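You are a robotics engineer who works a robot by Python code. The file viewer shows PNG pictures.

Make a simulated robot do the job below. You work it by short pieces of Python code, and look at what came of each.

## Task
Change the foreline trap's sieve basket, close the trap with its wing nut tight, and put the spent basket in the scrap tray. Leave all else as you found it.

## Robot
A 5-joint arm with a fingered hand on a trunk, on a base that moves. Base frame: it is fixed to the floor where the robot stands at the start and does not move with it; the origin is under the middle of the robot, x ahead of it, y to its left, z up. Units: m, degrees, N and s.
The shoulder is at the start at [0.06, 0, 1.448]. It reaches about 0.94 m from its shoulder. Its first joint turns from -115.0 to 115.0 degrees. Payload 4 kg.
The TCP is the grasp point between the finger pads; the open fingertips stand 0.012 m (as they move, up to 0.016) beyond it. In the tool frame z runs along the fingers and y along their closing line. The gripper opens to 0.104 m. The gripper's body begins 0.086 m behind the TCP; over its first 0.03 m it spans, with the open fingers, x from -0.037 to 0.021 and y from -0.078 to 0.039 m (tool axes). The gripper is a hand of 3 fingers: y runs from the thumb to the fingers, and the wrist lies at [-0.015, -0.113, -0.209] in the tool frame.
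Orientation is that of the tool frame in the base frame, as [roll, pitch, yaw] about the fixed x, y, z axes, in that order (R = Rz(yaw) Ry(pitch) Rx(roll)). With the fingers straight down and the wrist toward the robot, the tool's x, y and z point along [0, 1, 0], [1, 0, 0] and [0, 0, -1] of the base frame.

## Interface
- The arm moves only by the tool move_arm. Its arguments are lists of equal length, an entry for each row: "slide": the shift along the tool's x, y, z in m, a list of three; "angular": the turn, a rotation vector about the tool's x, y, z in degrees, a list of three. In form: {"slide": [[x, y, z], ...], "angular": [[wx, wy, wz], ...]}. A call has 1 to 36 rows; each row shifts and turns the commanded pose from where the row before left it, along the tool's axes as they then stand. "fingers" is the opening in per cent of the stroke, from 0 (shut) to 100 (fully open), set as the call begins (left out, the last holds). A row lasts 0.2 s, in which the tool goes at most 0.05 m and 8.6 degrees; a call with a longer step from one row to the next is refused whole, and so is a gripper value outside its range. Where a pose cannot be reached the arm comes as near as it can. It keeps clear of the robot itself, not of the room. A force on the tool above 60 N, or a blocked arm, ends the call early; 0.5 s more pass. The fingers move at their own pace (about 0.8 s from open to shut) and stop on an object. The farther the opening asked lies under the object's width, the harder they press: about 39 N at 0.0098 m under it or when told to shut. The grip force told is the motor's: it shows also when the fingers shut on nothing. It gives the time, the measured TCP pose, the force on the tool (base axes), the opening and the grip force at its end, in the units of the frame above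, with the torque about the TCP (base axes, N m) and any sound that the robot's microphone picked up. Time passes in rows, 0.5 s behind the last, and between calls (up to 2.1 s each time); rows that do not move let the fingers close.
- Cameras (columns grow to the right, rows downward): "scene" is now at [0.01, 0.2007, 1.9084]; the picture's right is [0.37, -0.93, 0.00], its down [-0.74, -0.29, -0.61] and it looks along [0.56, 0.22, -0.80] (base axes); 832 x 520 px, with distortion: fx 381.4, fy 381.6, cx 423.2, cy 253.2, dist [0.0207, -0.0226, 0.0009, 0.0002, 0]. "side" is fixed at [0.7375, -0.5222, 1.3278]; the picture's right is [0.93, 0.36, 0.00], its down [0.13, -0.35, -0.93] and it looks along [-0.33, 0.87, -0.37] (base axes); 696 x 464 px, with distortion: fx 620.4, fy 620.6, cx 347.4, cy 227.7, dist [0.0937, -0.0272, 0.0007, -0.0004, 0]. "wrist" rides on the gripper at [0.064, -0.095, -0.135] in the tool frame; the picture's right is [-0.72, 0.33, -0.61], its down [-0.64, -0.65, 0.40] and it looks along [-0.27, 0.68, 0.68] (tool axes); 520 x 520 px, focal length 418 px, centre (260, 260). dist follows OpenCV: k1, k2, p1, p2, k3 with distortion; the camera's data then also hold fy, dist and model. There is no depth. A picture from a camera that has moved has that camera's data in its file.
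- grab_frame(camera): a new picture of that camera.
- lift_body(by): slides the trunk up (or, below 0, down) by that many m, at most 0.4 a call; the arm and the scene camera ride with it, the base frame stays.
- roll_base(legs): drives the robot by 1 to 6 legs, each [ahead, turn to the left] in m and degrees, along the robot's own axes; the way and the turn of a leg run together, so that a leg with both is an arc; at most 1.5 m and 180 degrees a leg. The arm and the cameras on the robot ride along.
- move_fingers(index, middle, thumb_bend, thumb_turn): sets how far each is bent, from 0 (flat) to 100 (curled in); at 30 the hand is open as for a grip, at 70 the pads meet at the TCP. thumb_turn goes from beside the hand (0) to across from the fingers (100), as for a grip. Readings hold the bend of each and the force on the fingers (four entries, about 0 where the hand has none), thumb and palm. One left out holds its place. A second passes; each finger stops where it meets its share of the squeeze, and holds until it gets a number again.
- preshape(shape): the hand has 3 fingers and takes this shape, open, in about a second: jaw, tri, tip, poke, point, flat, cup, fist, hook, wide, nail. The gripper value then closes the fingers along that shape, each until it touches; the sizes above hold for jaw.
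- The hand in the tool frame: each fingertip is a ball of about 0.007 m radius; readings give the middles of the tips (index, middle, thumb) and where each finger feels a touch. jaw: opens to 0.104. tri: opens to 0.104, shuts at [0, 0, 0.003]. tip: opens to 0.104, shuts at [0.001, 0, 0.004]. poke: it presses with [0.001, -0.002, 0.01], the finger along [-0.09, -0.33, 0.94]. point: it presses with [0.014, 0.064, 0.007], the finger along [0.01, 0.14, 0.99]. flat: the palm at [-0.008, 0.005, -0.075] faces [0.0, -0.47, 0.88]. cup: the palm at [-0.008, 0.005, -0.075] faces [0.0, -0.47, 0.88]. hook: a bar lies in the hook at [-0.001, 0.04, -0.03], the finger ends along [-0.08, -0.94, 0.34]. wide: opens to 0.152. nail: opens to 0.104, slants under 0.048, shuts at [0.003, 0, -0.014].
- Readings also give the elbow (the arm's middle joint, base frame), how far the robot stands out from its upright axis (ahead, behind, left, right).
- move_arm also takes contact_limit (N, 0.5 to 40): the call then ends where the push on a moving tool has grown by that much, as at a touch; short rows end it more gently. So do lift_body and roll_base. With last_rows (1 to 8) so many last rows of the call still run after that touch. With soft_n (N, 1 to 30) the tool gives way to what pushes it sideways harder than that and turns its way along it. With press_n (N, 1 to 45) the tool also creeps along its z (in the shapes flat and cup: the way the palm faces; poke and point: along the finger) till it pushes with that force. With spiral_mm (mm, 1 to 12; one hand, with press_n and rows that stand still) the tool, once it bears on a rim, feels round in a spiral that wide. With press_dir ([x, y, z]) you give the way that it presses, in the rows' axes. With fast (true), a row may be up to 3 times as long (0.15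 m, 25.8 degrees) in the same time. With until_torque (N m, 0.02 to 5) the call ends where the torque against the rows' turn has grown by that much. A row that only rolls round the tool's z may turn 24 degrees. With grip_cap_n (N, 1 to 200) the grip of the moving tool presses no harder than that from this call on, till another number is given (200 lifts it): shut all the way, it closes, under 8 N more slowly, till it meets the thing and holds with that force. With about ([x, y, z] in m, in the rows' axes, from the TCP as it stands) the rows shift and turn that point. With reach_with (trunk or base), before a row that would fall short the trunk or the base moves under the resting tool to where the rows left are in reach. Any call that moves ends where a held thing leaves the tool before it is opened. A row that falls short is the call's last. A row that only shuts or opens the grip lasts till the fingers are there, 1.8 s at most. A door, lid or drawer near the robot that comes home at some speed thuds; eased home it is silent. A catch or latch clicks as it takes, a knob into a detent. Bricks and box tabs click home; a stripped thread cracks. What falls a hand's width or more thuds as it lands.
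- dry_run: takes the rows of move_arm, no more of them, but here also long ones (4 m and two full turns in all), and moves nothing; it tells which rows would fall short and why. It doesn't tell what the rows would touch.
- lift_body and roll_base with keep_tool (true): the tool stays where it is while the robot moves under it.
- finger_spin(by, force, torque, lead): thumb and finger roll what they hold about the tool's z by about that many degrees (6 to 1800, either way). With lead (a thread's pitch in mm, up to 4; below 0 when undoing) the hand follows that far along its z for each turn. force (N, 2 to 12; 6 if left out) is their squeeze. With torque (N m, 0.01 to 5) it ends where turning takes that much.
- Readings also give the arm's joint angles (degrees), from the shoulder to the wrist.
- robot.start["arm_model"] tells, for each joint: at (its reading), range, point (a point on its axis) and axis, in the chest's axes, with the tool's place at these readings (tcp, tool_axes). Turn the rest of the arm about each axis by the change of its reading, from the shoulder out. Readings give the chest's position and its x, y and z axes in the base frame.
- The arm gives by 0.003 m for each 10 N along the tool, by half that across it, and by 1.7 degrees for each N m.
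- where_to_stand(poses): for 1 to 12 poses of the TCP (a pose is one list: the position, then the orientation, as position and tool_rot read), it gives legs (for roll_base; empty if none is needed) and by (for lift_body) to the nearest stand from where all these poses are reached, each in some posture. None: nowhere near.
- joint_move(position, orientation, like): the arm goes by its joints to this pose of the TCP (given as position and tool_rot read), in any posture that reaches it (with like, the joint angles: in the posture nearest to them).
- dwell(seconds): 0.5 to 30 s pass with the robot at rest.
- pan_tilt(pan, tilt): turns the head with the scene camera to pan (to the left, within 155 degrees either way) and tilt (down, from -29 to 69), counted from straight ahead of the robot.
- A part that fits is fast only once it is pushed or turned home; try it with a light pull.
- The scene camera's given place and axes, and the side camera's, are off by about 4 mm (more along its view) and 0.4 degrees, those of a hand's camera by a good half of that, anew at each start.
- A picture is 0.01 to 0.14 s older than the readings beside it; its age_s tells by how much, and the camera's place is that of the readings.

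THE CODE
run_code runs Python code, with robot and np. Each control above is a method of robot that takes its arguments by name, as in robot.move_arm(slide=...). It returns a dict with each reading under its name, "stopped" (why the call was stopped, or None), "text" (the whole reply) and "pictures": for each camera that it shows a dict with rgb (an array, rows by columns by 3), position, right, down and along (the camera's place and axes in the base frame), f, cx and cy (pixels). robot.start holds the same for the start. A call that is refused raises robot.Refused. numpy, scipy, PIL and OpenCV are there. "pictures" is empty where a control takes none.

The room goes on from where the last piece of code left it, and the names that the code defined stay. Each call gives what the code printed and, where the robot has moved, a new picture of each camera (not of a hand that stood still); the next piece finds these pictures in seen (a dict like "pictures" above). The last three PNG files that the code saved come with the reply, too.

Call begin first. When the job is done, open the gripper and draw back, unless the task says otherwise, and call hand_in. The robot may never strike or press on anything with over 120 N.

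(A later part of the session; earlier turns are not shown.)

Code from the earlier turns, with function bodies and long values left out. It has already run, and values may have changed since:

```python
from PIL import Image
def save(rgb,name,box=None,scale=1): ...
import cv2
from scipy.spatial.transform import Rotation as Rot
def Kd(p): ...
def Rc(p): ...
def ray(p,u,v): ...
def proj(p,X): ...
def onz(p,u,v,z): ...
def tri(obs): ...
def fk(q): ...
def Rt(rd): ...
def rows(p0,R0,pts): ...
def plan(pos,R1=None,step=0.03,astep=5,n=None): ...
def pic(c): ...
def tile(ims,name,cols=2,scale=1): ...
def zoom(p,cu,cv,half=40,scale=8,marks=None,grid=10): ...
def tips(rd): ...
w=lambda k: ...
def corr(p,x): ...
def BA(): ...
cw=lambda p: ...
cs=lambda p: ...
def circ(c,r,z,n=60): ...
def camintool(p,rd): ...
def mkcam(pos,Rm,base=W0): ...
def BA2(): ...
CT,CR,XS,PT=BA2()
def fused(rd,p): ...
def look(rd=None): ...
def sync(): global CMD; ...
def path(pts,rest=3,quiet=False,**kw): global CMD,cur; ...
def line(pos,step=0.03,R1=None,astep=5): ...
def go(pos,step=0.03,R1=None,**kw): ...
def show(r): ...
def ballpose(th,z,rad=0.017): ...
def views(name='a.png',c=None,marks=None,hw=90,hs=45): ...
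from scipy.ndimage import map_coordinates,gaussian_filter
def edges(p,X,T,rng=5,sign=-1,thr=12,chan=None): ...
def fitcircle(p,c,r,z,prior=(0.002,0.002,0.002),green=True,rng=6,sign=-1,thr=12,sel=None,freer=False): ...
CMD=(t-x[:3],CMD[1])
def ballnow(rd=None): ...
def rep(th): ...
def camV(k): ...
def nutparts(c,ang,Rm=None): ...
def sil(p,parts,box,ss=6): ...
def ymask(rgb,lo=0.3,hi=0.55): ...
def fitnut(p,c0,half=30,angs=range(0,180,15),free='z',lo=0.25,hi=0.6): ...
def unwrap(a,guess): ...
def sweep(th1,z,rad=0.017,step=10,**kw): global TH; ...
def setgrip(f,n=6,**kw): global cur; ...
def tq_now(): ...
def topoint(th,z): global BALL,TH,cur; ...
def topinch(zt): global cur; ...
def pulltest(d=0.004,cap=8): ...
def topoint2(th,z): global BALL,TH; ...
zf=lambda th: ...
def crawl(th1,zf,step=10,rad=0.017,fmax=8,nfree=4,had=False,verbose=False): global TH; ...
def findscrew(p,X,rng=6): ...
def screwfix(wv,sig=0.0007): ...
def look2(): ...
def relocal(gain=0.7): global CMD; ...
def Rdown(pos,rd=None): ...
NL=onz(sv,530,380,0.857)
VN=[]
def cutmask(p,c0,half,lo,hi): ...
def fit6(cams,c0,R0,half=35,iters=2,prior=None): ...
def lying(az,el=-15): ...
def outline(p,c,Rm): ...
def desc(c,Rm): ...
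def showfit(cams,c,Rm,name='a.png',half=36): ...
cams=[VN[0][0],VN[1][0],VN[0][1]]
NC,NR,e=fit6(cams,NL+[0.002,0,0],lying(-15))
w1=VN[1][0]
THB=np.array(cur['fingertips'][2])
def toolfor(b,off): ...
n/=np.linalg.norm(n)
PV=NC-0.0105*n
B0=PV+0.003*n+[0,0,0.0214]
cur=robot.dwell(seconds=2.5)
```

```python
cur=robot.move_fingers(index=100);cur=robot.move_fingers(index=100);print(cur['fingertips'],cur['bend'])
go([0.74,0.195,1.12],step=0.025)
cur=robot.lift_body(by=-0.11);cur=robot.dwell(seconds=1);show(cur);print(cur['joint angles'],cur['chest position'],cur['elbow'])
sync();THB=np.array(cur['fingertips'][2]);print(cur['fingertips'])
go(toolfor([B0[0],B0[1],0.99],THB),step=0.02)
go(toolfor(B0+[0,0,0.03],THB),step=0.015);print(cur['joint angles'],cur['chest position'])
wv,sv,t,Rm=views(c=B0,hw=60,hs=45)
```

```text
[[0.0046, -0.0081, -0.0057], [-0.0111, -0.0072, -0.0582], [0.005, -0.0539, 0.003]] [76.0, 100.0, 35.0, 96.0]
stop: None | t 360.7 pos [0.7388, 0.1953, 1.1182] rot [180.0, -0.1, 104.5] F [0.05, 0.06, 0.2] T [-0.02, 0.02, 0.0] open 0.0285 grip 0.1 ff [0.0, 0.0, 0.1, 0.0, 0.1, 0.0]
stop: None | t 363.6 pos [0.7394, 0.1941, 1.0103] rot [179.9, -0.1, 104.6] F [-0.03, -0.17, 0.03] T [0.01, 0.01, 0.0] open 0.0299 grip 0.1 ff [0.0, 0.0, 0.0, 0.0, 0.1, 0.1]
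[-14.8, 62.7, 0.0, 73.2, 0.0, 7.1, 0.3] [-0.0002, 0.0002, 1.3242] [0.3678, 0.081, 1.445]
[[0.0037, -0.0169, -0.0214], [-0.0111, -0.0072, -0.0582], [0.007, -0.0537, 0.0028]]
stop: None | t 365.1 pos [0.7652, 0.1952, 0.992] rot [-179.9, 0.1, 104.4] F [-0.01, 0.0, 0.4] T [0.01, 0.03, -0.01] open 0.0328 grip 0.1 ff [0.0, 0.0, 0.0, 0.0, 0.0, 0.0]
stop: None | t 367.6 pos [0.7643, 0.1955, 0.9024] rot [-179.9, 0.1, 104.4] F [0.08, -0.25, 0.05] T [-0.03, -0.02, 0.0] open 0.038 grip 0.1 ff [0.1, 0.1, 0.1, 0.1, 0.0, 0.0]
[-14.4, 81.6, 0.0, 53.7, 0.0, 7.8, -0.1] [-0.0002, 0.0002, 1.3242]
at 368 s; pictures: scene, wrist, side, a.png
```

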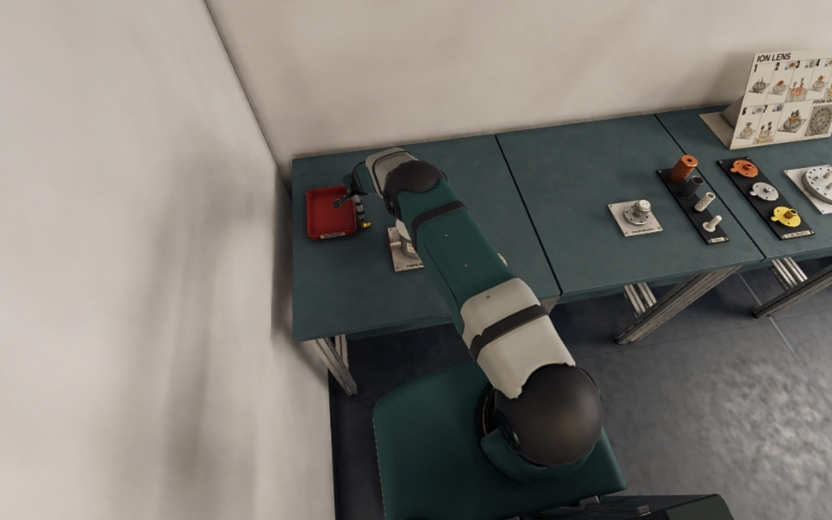

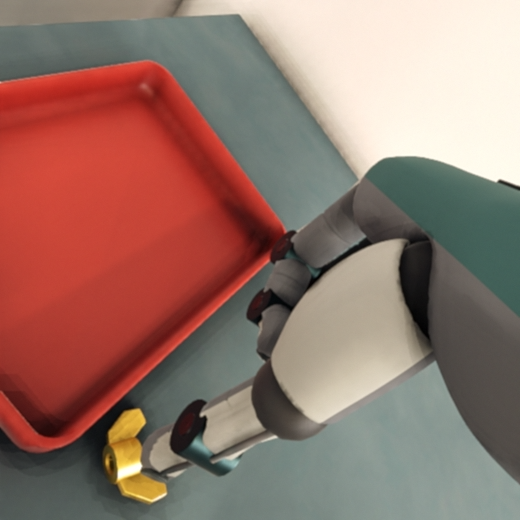

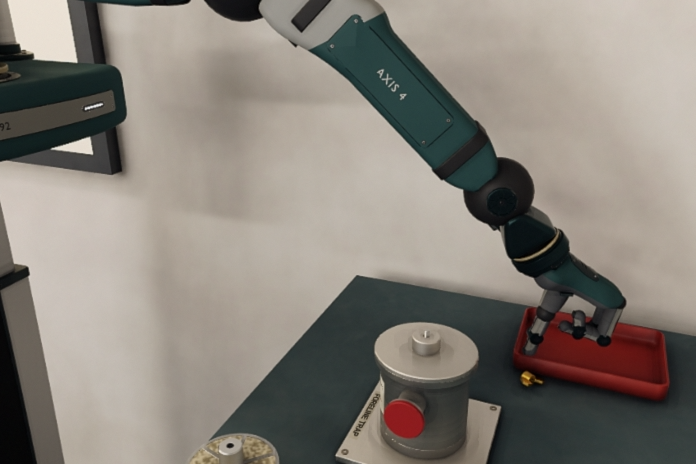

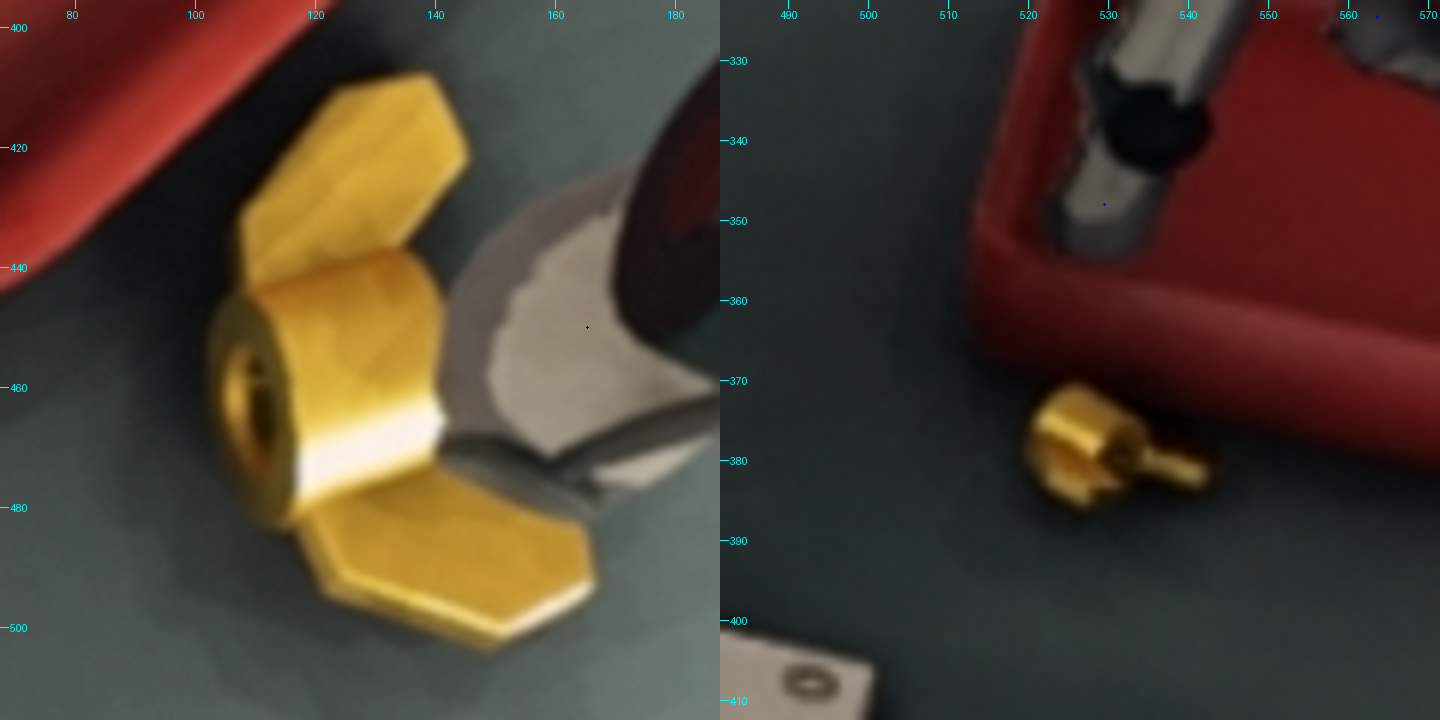

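```python
def relnut(wv,c,Rm,half=55):
    box,Y=cutmask(wv,c,half,12,35);dirs=Rc(wv).T[:2]
    def f(x,sg): return gaussian_filter(sil(wv,nutparts(c+x@dirs/1000,0,Rm),box)-Y,sg).ravel()
    x=np.zeros(2)
    for sg in(3,1):
        for it in range(6):
            r0=f(x,sg);J=np.array([(f(x+d,sg)-f(x-d,sg))/0.4 for d in np.eye(2)*0.2]).T
            wt=1/(1+(r0/0.5)**2);x=x-np.linalg.solve((J.T*wt)@J,(J.T*wt)@r0)
    return x@dirs/1000
PITCH=-8
THB=np.array(cur['fingertips'][2]);print(cur['fingertips'])
go(toolfor(B0+[0,0,0.045],THB),step=0.015)
wv,sv,t,Rm=look();d=relnut(wv,NC,NR);print('nut shift',d,'true-CMD',t-d-CMD[0]);CMD=(CMD[0]+0.8*(t-d-CMD[0]),CMD[1])
go(toolfor(B0+[0,0,0.006],THB),step=0.01,contact_limit=2)
wv,sv,t,Rm=views(c=B0,hw=60,hs=45,marks=np.vstack(nutparts(NC,0,NR)[1:]));print(t-CMD[0],cur['fingertips'],'ball-B0',t+Rm@np.array(cur['fingertips'][2])-B0)
```

```text
[[0.0036, -0.0181, -0.0354], [-0.0111, -0.0072, -0.0582], [0.007, -0.0537, 0.0028]]
stop: None | t 369.1 pos [0.7634, 0.1964, 0.9251] rot [172.3, 0.0, 104.4] F [-0.14, -0.06, -0.08] T [-0.03, 0.01, 0.02] open 0.0421 grip 0.1 ff [0.0, 0.1, 0.0, 0.1, 0.1, 0.0]
nut shift [ 0.001  -0.0009  0.0015] true-CMD [-0.0006  0.0016 -0.0014]
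stop: None | t 371.7 pos [0.7638, 0.1945, 0.8865] rot [172.3, 0.1, 104.4] F [-0.03, 0.21, -0.02] T [0.01, 0.02, 0.0] open 0.0497 grip 0.1 ff [0.0, 0.0, 0.1, 0.0, 0.0, 0.1]
[ 0.0004 -0.0013  0.001 ] [[0.0034, -0.0139, -0.0479], [-0.0111, -0.0072, -0.0582], [0.007, -0.0537, 0.0028]] ball-B0 [ 0.0003 -0.0014  0.0072]
at 372 s; pictures: scene, wrist, side, a.png
```

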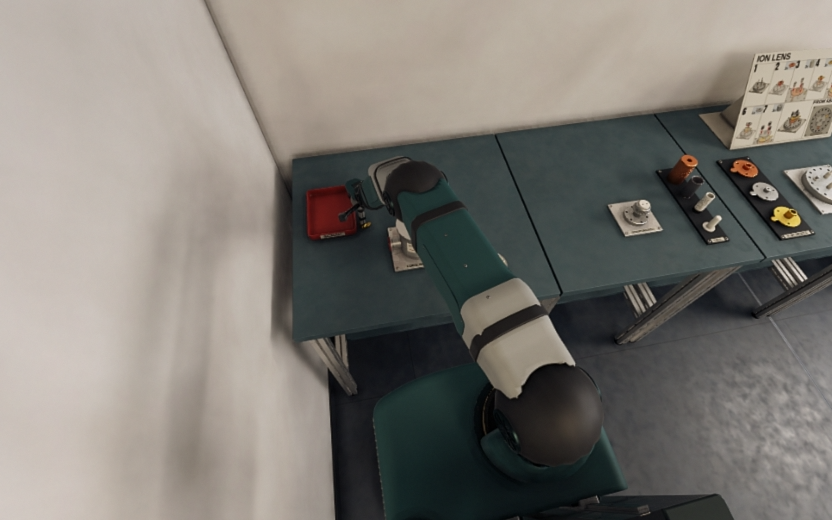

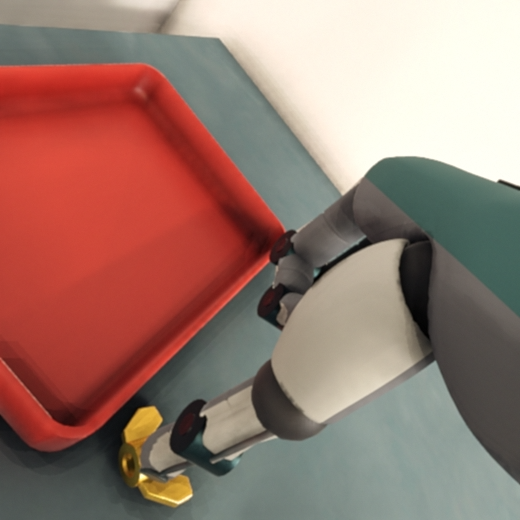

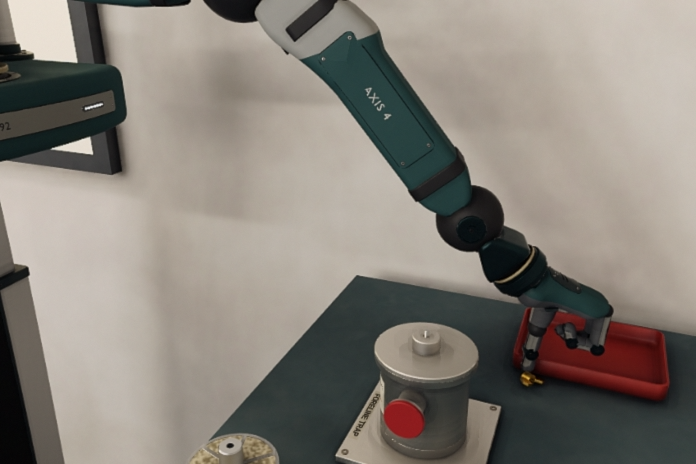

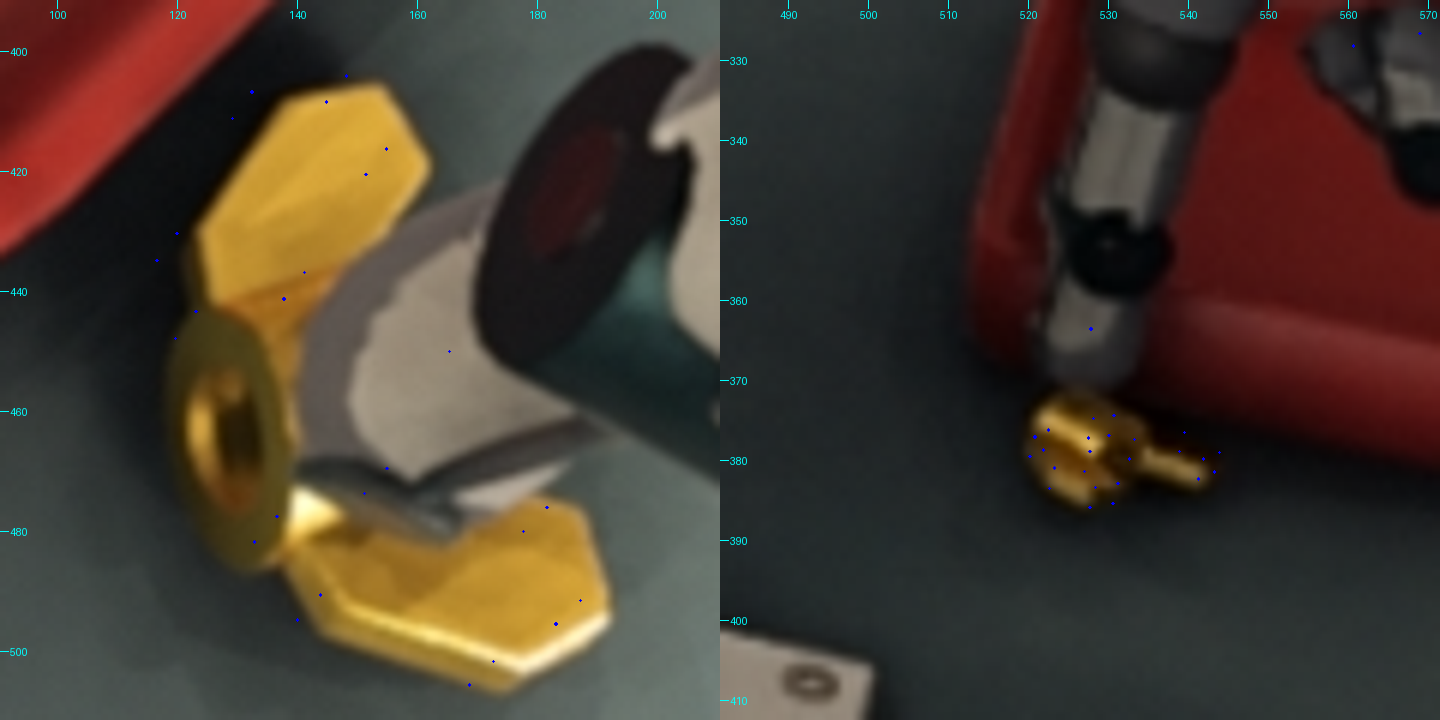

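```python
def thf(): return cur['finger forces'][4]
def st(tag=''):
    print(tag,'ball-PV',np.round((CMD[0]+CMD[1]@THB-PV)*1000,1),'F',cur.get('mean force'),'thumb',thf(),'tip',cur['fingertips'][2],cur.get('touch'),cur['stopped'],cur.get('heard'))
for i in range(14):
    path([CMD[0]+[0,0,-0.0007]],quiet=True);st(i)
    if thf()>0.7 or cur['mean force'][2]>1.2: break
wv,sv,t,Rm=views(c=B0,hw=60,hs=30)
```

```text
0 ball-PV [ 2.6 -1.4 26.7] F [-0.05, 0.3, -0.01] thumb 0.0 tip [0.007, -0.0537, 0.0028] None None None
1 ball-PV [ 2.6 -1.4 26. ] F [0.19, -0.29, 0.09] thumb 0.0 tip [0.008, -0.0539, 0.0028] None None None
2 ball-PV [ 2.6 -1.4 25.3] F [0.25, -0.11, -0.14] thumb 0.0 tip [0.008, -0.0539, 0.0028] None None None
3 ball-PV [ 2.6 -1.4 24.6] F [0.18, 0.17, 0.19] thumb 0.0 tip [0.008, -0.0539, 0.0028] None None None
4 ball-PV [ 2.6 -1.4 23.9] F [-0.01, -0.01, 0.42] thumb 0.0 tip [0.008, -0.0539, 0.0028] None None None
5 ball-PV [ 2.6 -1.4 23.2] F [-0.22, 0.49, 0.69] thumb 0.2 tip [0.008, -0.0539, 0.0028] None None None
6 ball-PV [ 2.6 -1.4 22.5] F [-0.02, -0.07, 0.66] thumb 0.3 tip [0.0088, -0.0581, 0.0024] None None None
7 ball-PV [ 2.6 -1.4 21.8] F [0.03, -0.11, 0.01] thumb 0.0 tip [0.0014, -0.0602, 0.001] None None None
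8 ball-PV [ 2.6 -1.4 21.1] F [0.1, -0.05, 0.53] thumb 0.1 tip [0.0063, -0.0607, 0.0012] None None None
9 ball-PV [ 2.6 -1.4 20.4] F [-0.26, -0.05, 0.32] thumb 0.1 tip [0.007, -0.058, 0.001] None None None
10 ball-PV [ 2.6 -1.4 19.7] F [0.25, -0.1, -0.11] thumb 0.3 tip [0.0072, -0.0567, 0.0021] None None None
11 ball-PV [ 2.6 -1.4 19. ] F [-0.07, -0.01, -0.07] thumb 0.1 tip [0.0047, -0.0548, 0.0034] None None None
12 ball-PV [ 2.6 -1.4 18.3] F [-0.13, -0.22, 0.29] thumb 0.1 tip [0.0044, -0.0554, 0.0034] None None None
13 ball-PV [ 2.6 -1.4 17.6] F [0.17, -0.28, 0.49] thumb 0.2 tip [0.0044, -0.0554, 0.0034] None None None
at 387 s; pictures: scene, wrist, side, a.png
```

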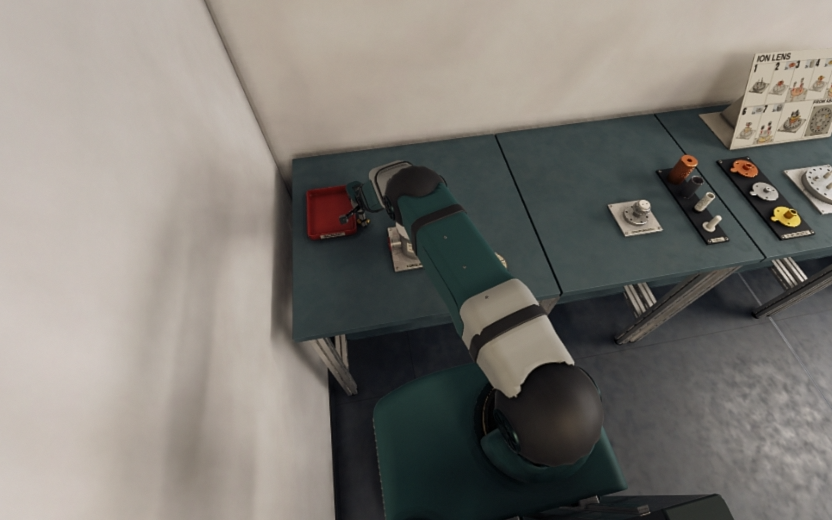

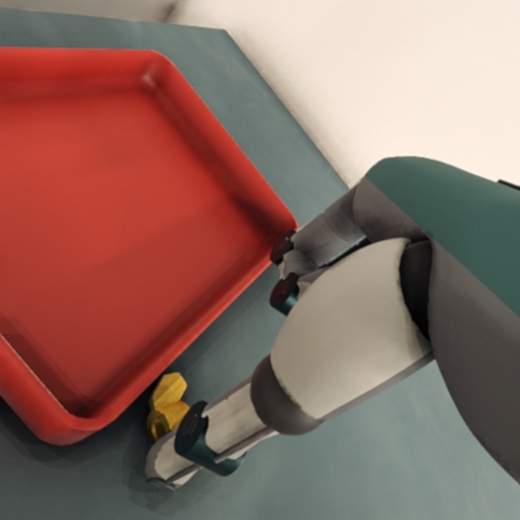

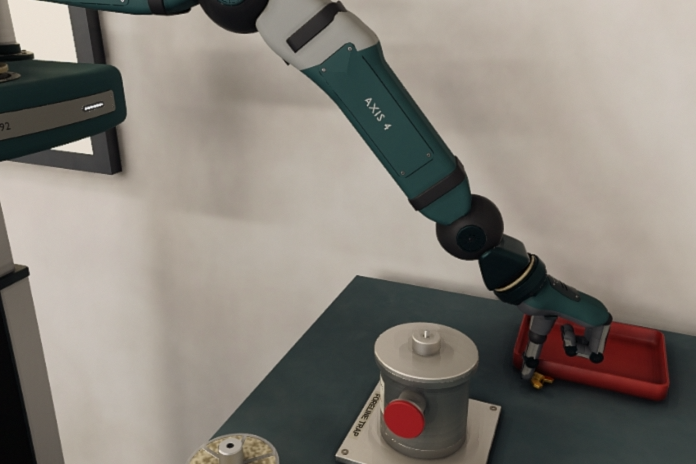

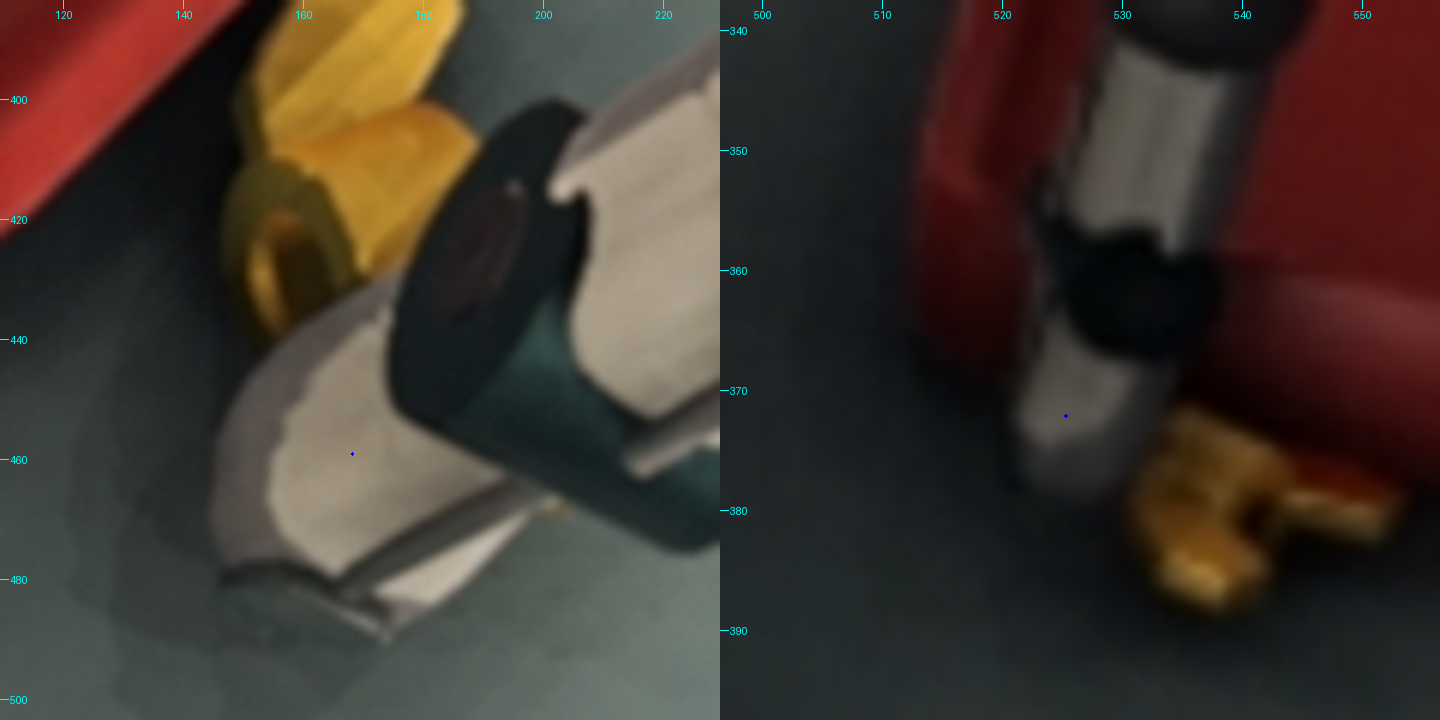

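```python
go(CMD[0]+[0,0,0.06],step=0.008)
cur=robot.preshape(shape='point')
PITCH=8
go([0.70,0.165,0.95],rest=6)
print(cur['fingertips'],cur['bend'])
def measure(c0,R0,extra=()):
    global NC,NR
    wv,sv,t,Rm,n,res=look2()
    cams=[wv,sv]+list(extra)
    NC,NR,e=fit6(cams,c0,R0,half=45);print('fit',round(e),'screws',n,'true-CMD',t-CMD[0]);desc(NC,NR);showfit(cams,NC,NR,half=42)
    return wv,sv,t,Rm
sv=corr(pic('side'),XS);c0=onz(sv,539,380,0.8555)
wv,sv,t,Rm=measure(c0,NR)
```

```text
stop: None | t 389.7 pos [0.762, 0.1947, 0.9362] rot [172.2, 0.1, 104.4] F [0.16, 0.21, 0.16] T [-0.01, 0.02, 0.01] open 0.0637 grip 0.1 ff [0.0, 0.1, 0.0, 0.0, 0.1, 0.0]
stop: None | t 392.8 pos [0.6981, 0.1636, 0.9511] rot [-171.9, 0.1, 103.4] F [-0.13, -0.04, -0.27] T [0.0, 0.02, 0.01] open 0.0961 grip 0.0 ff [0.0, 0.1, 0.1, 0.1, 0.1, 0.1]
[[0.0139, 0.0631, 0.0], [-0.0111, -0.0072, -0.0582], [0.018, 0.0309, -0.027]] [29.0, 100.0, 99.0, 87.0]
fit 112 screws 1 true-CMD [-0.0011 -0.0001  0.0011]
top [0.7285 0.1899 0.8552] axis az -23.8 el -0.7 wing az 66.4 wing el -16.0 lowest [np.float64(0.848), np.float64(0.8484), np.float64(0.8554)]
at 393 s; pictures: scene, wrist, side, a.png
```

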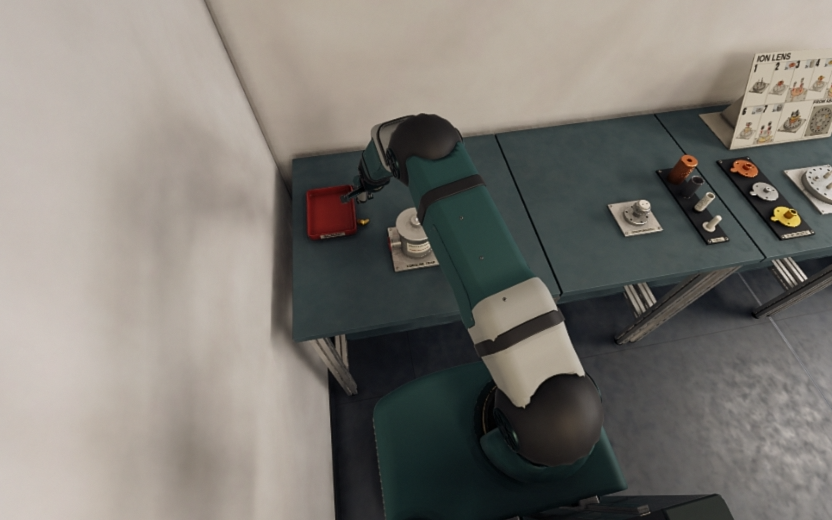

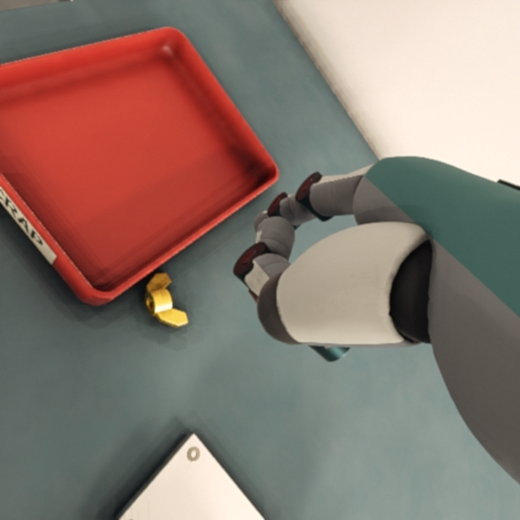

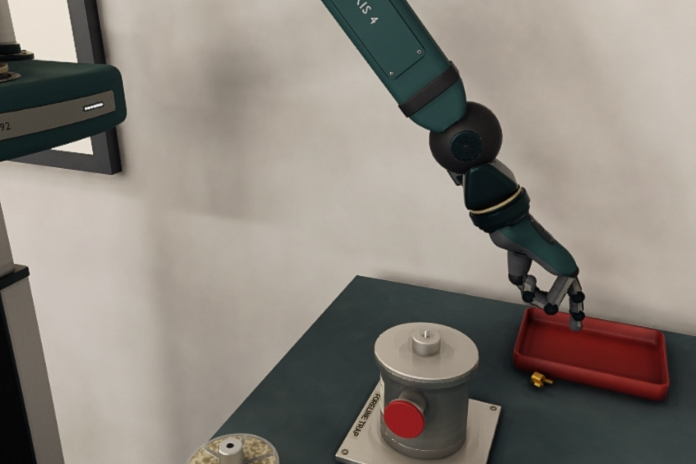

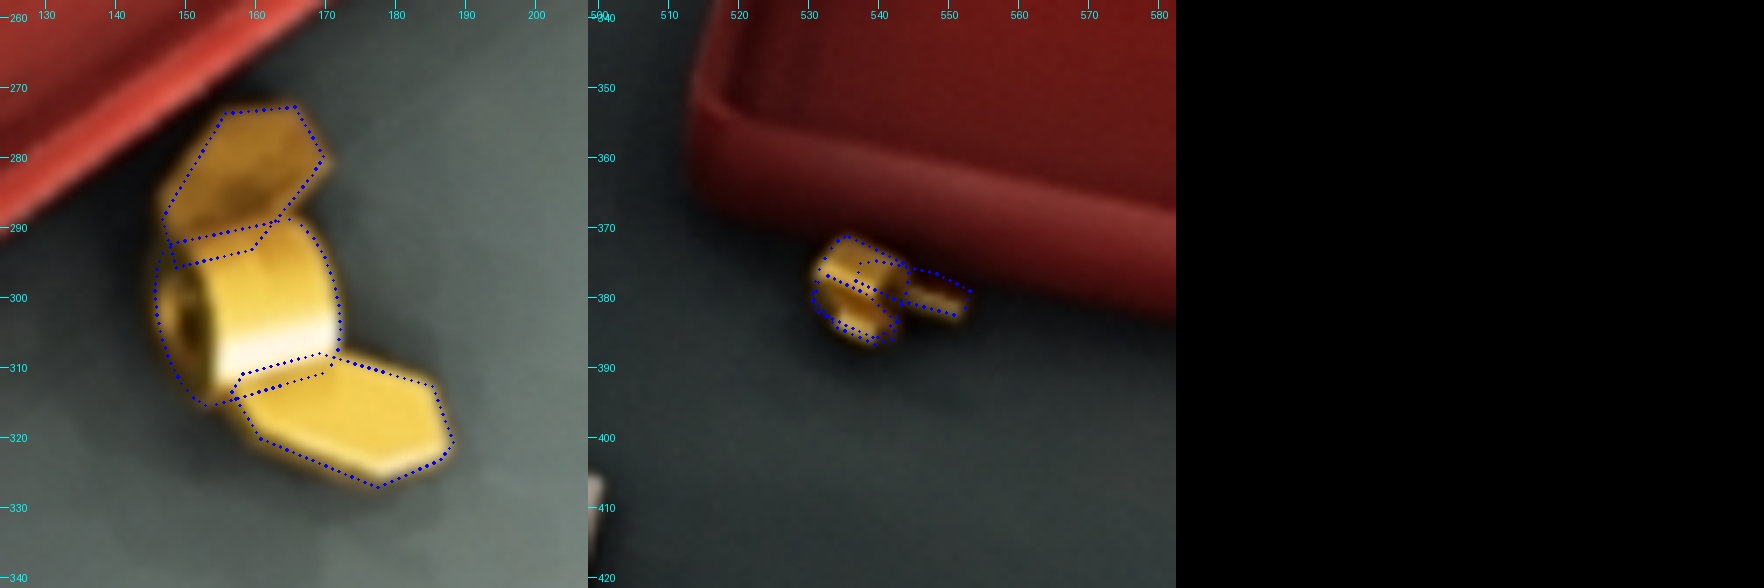

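```python
BALL=np.array(cur['fingertips'][0]);ZT=0.848
def hv(az): return np.array([np.cos(np.radians(az)),np.sin(np.radians(az)),0])
def frame():
    n=NR[:,2].copy();n[2]=0;n/=np.linalg.norm(n);PV=NC-0.0105*NR[:,2];PV[2]=ZT
    return n,np.array([-n[1],n[0],0]),PV
def ballgo(b,**kw): return go(toolfor(b,BALL),**kw)
def fixby(wv,t,gain=0.8):
    global CMD
    d=relnut(wv,NC,NR);print('true-CMD',t-d-CMD[0]);CMD=(CMD[0]+gain*(t-d-CMD[0]),CMD[1])
fixby(wv,t)
n,w_,PV=frame()
b=PV-0.012*n+0.001*w_
ballgo(b+[0,0,0.045],step=0.015)
ballgo(b+[0,0,0.011],step=0.005,contact_limit=1.5)
_=views('b.png',c=b+[0,0,0.01],hw=60,hs=30)
for i in range(1,5):
    ballgo(b+[0,0,0.0105]+hv(-42)*0.0055*i,step=0.002,quiet=True);print(cur['mean force'],cur['finger forces'],cur['fingertips'][0])
_=views('c.png',c=b+[0.015,-0.01,0.01],hw=60,hs=30)
ballgo(b+[0,0,0.0105]+hv(-42)*0.017,step=0.003,quiet=True)
go(CMD[0]+[0,0,0.05],step=0.008,quiet=True)
go([0.715,0.15,0.95])
sv=corr(pic('side'),XS)
wv,sv,t,Rm=measure(NC+hv(-42)*0.016,NR)
```

```text
true-CMD [-0.0012 -0.0002  0.0011]
stop: None | t 394.5 pos [0.6513, 0.1697, 0.9004] rot [-172.2, 0.2, 104.9] F [-0.25, 0.4, 0.08] T [0.03, -0.01, 0.0] open 0.0961 grip 0.1 ff [0.0, 0.1, 0.0, 0.0, 0.0, 0.0]
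stop: None | t 396.7 pos [0.6527, 0.1693, 0.8672] rot [-172.2, 0.2, 104.9] F [-0.07, 0.14, 0.08] T [-0.02, 0.0, -0.02] open 0.0961 grip 0.2 ff [0.0, 0.0, 0.0, 0.1, 0.1, 0.1]
[-0.12, 0.33, 0.1] [0.1, 0.1, 0.0, 0.0, 0.0, 0.0] [0.0139, 0.0631, 0.0]
[0.26, 0.29, -0.13] [0.0, 0.0, 0.1, 0.0, 0.0, 0.0] [0.0139, 0.0631, 0.0]
[0.0, 0.07, -0.18] [0.1, 0.0, 0.0, 0.1, 0.0, 0.0] [0.0139, 0.0631, 0.0]
[-0.38, -0.04, -0.33] [0.1, 0.0, 0.0, 0.1, 0.0, 0.0] [0.0139, 0.0631, 0.0]
stop: None | t 406.5 pos [0.7165, 0.1494, 0.9488] rot [-171.9, 0.3, 101.8] F [0.31, -0.29, -0.27] T [0.02, 0.01, 0.0] open 0.0961 grip 0.1 ff [0.0, 0.0, 0.0, 0.0, 0.0, 0.0]
fit 138 screws 1 true-CMD [ 0.001   0.0002 -0.0016]
top [0.744  0.1827 0.8558] axis az -9.8 el -3.6 wing az 81.0 wing el -12.9 lowest [np.float64(0.8486), np.float64(0.8496), np.float64(0.8556)]
at 407 s; pictures: scene, wrist, side, b.png, c.png, a.png
```

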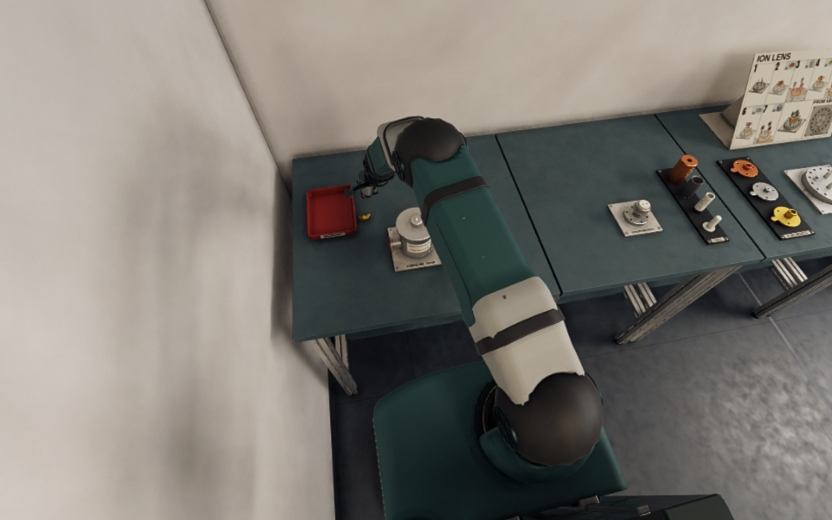

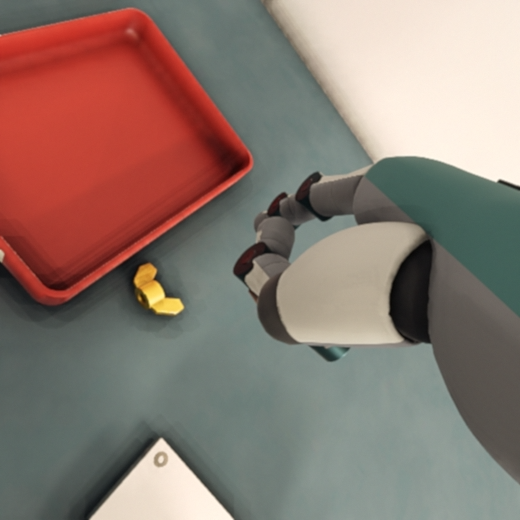

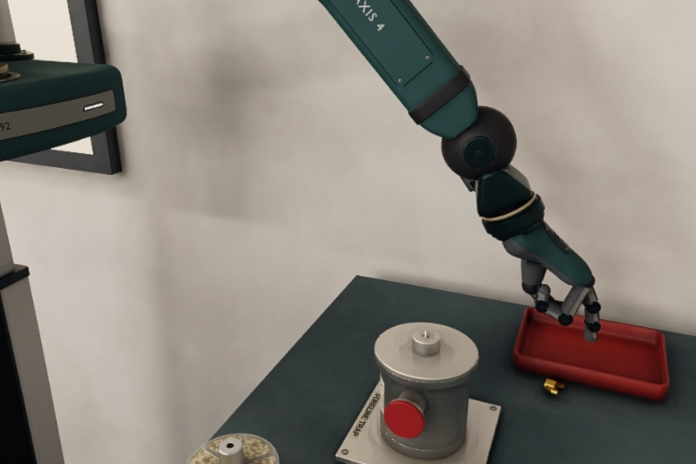

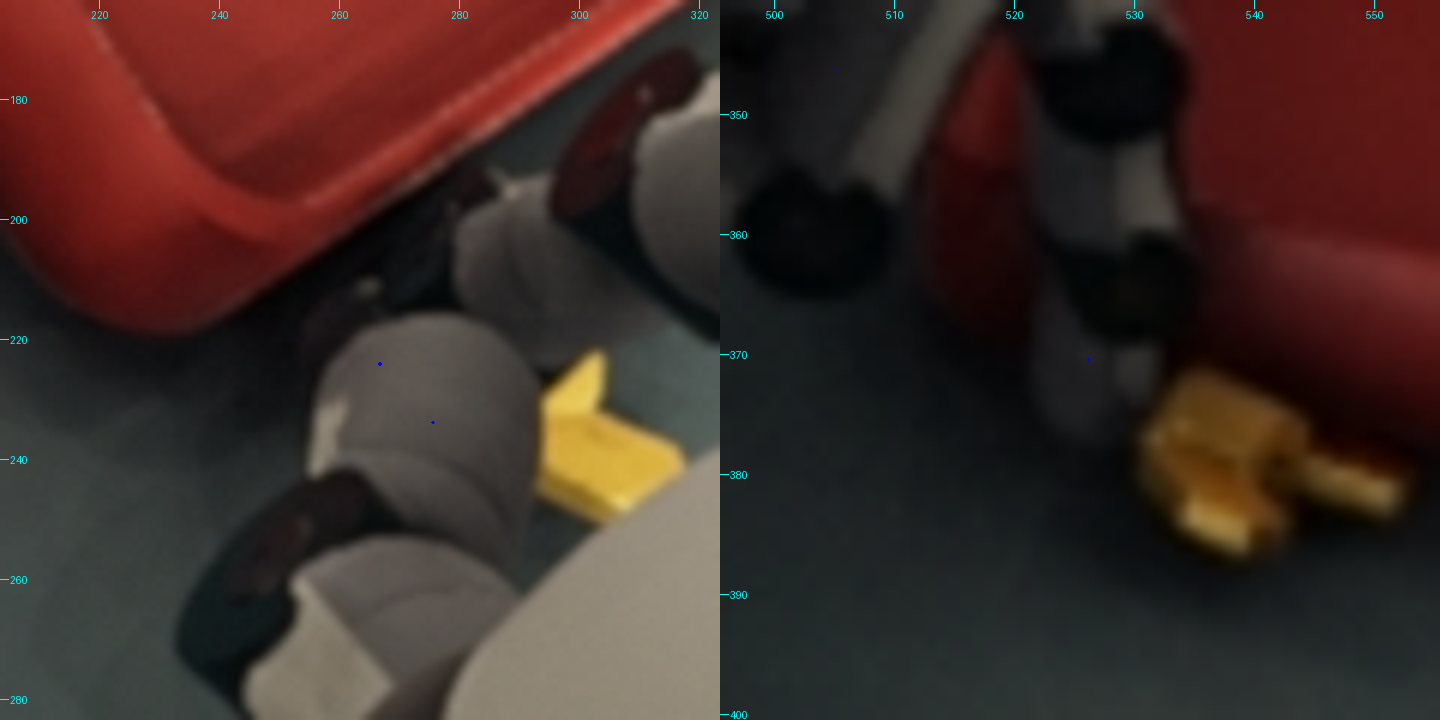

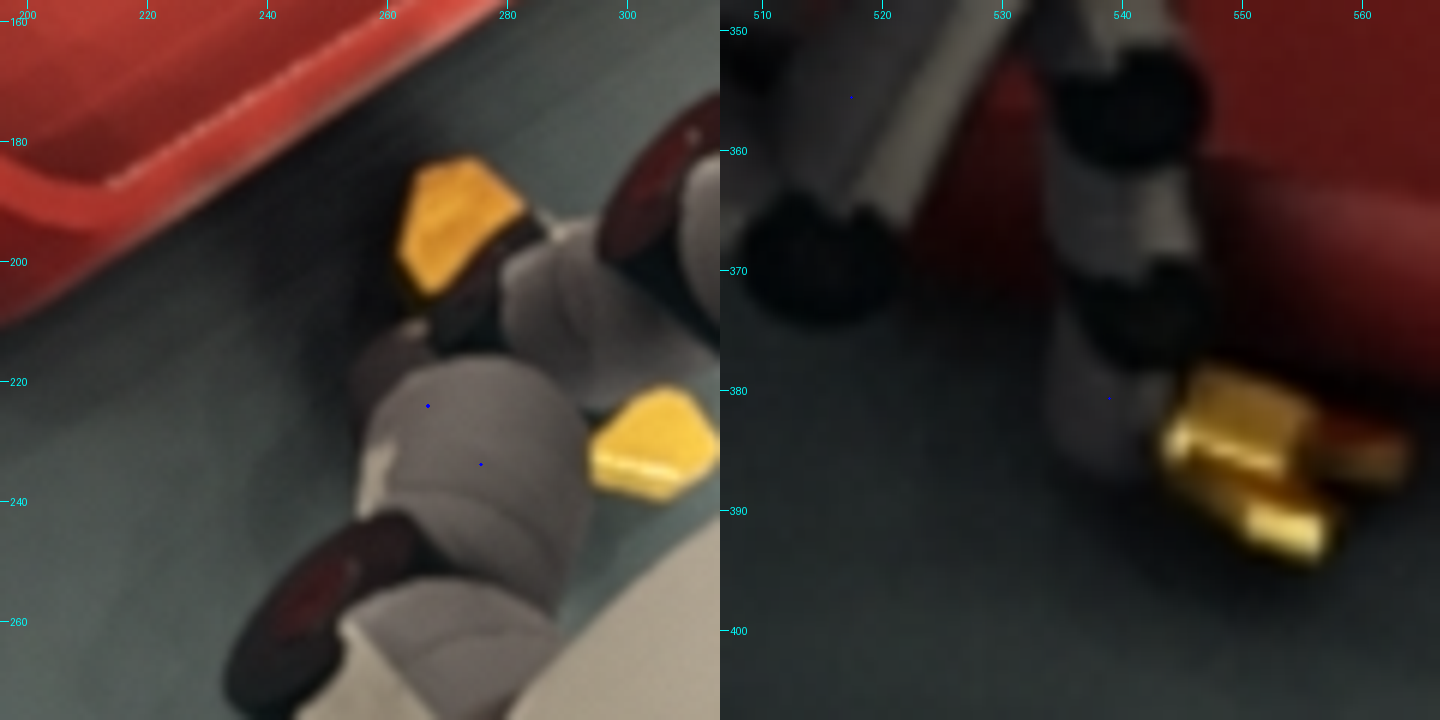

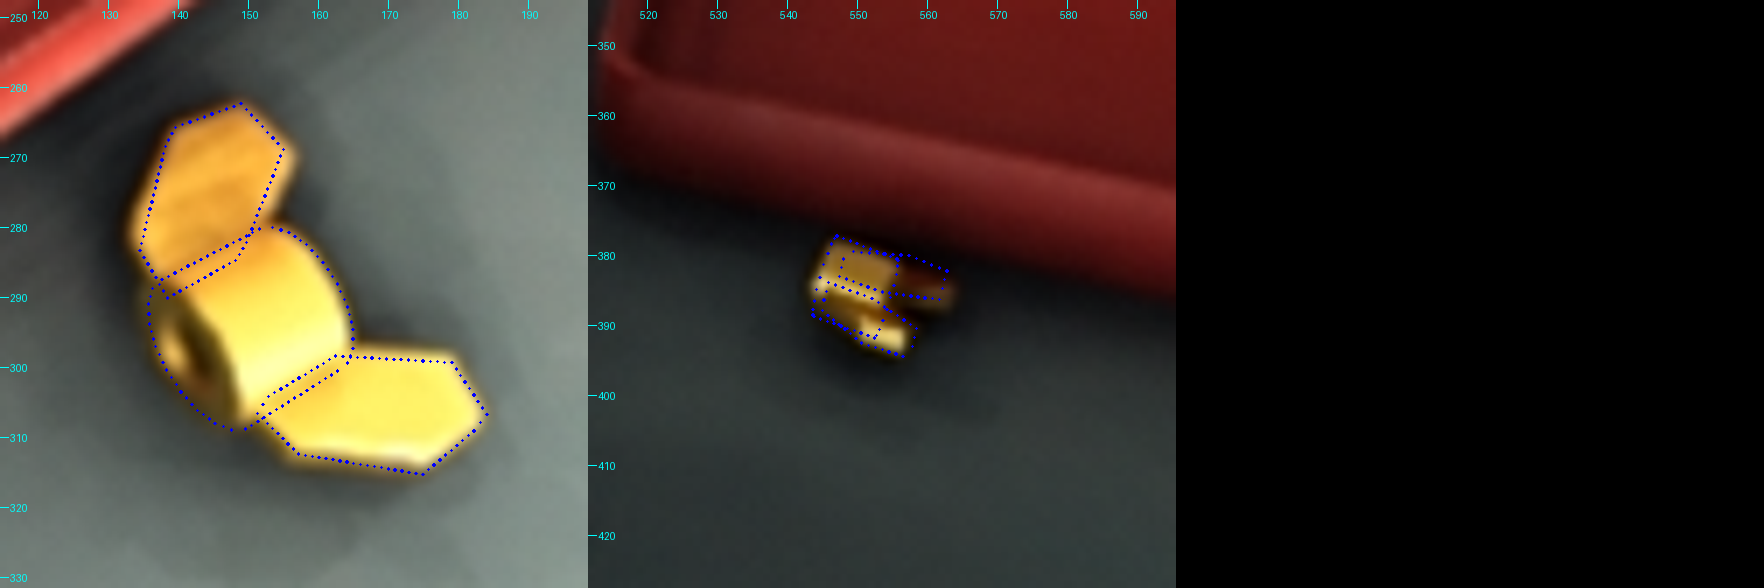

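```python
fixby(wv,t)
n,w_,PV=frame();print(PV)
def arc(e,u0=4.5,k=2,L=17.0):
    e=np.radians(e);u=u0-k*e
    return PV+(n*(L*np.cos(e)-(7.3+u)*np.sin(e))+np.array([0,0,L*np.sin(e)+(7.3+u)*np.cos(e)]))/1000
ballgo(arc(0)+0.005*n+[0,0,0.03],step=0.015)
ballgo(arc(0)+0.005*n,step=0.005,contact_limit=1.5)
ims=[]
def snap(c=None,half=22):
    sv=corr(pic('side'),XS);c=PV+0.005*n+[0,0,0.011] if c is None else c
    return zoom(255*(np.asarray(sv['rgb'])/255)**0.7,*proj(sv,c)[0],half=half,scale=8,marks=proj(sv,tips(cur)))
ims.append(snap())
ballgo(arc(0)+0.0015*n,quiet=True);ims.append(snap())
for e in (0,8,16,24,32,40):
    ballgo(arc(e),step=0.001,quiet=True);ims.append(snap())
tile(ims,'b.png',4)
_=views(c=PV+[0,0,0.01],hw=60,hs=30)
```

```text
true-CMD [ 0.0009  0.0001 -0.0017]
[0.7337 0.1845 0.848 ]
stop: None | t 408.0 pos [0.6979, 0.1523, 0.8986] rot [-171.7, 0.2, 102.4] F [-0.12, 0.09, -0.12] T [0.01, 0.01, 0.0] open 0.0961 grip 0.0 ff [0.0, 0.0, 0.1, 0.1, 0.1, 0.0]
stop: None | t 410.0 pos [0.6985, 0.1533, 0.8682] rot [-171.7, 0.2, 102.4] F [-0.03, -0.18, 0.1] T [-0.01, -0.02, 0.02] open 0.0961 grip 0.0 ff [0.0, 0.0, 0.0, 0.0, 0.0, 0.1]
at 419 s; pictures: scene, wrist, side, b.png, a.png
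```

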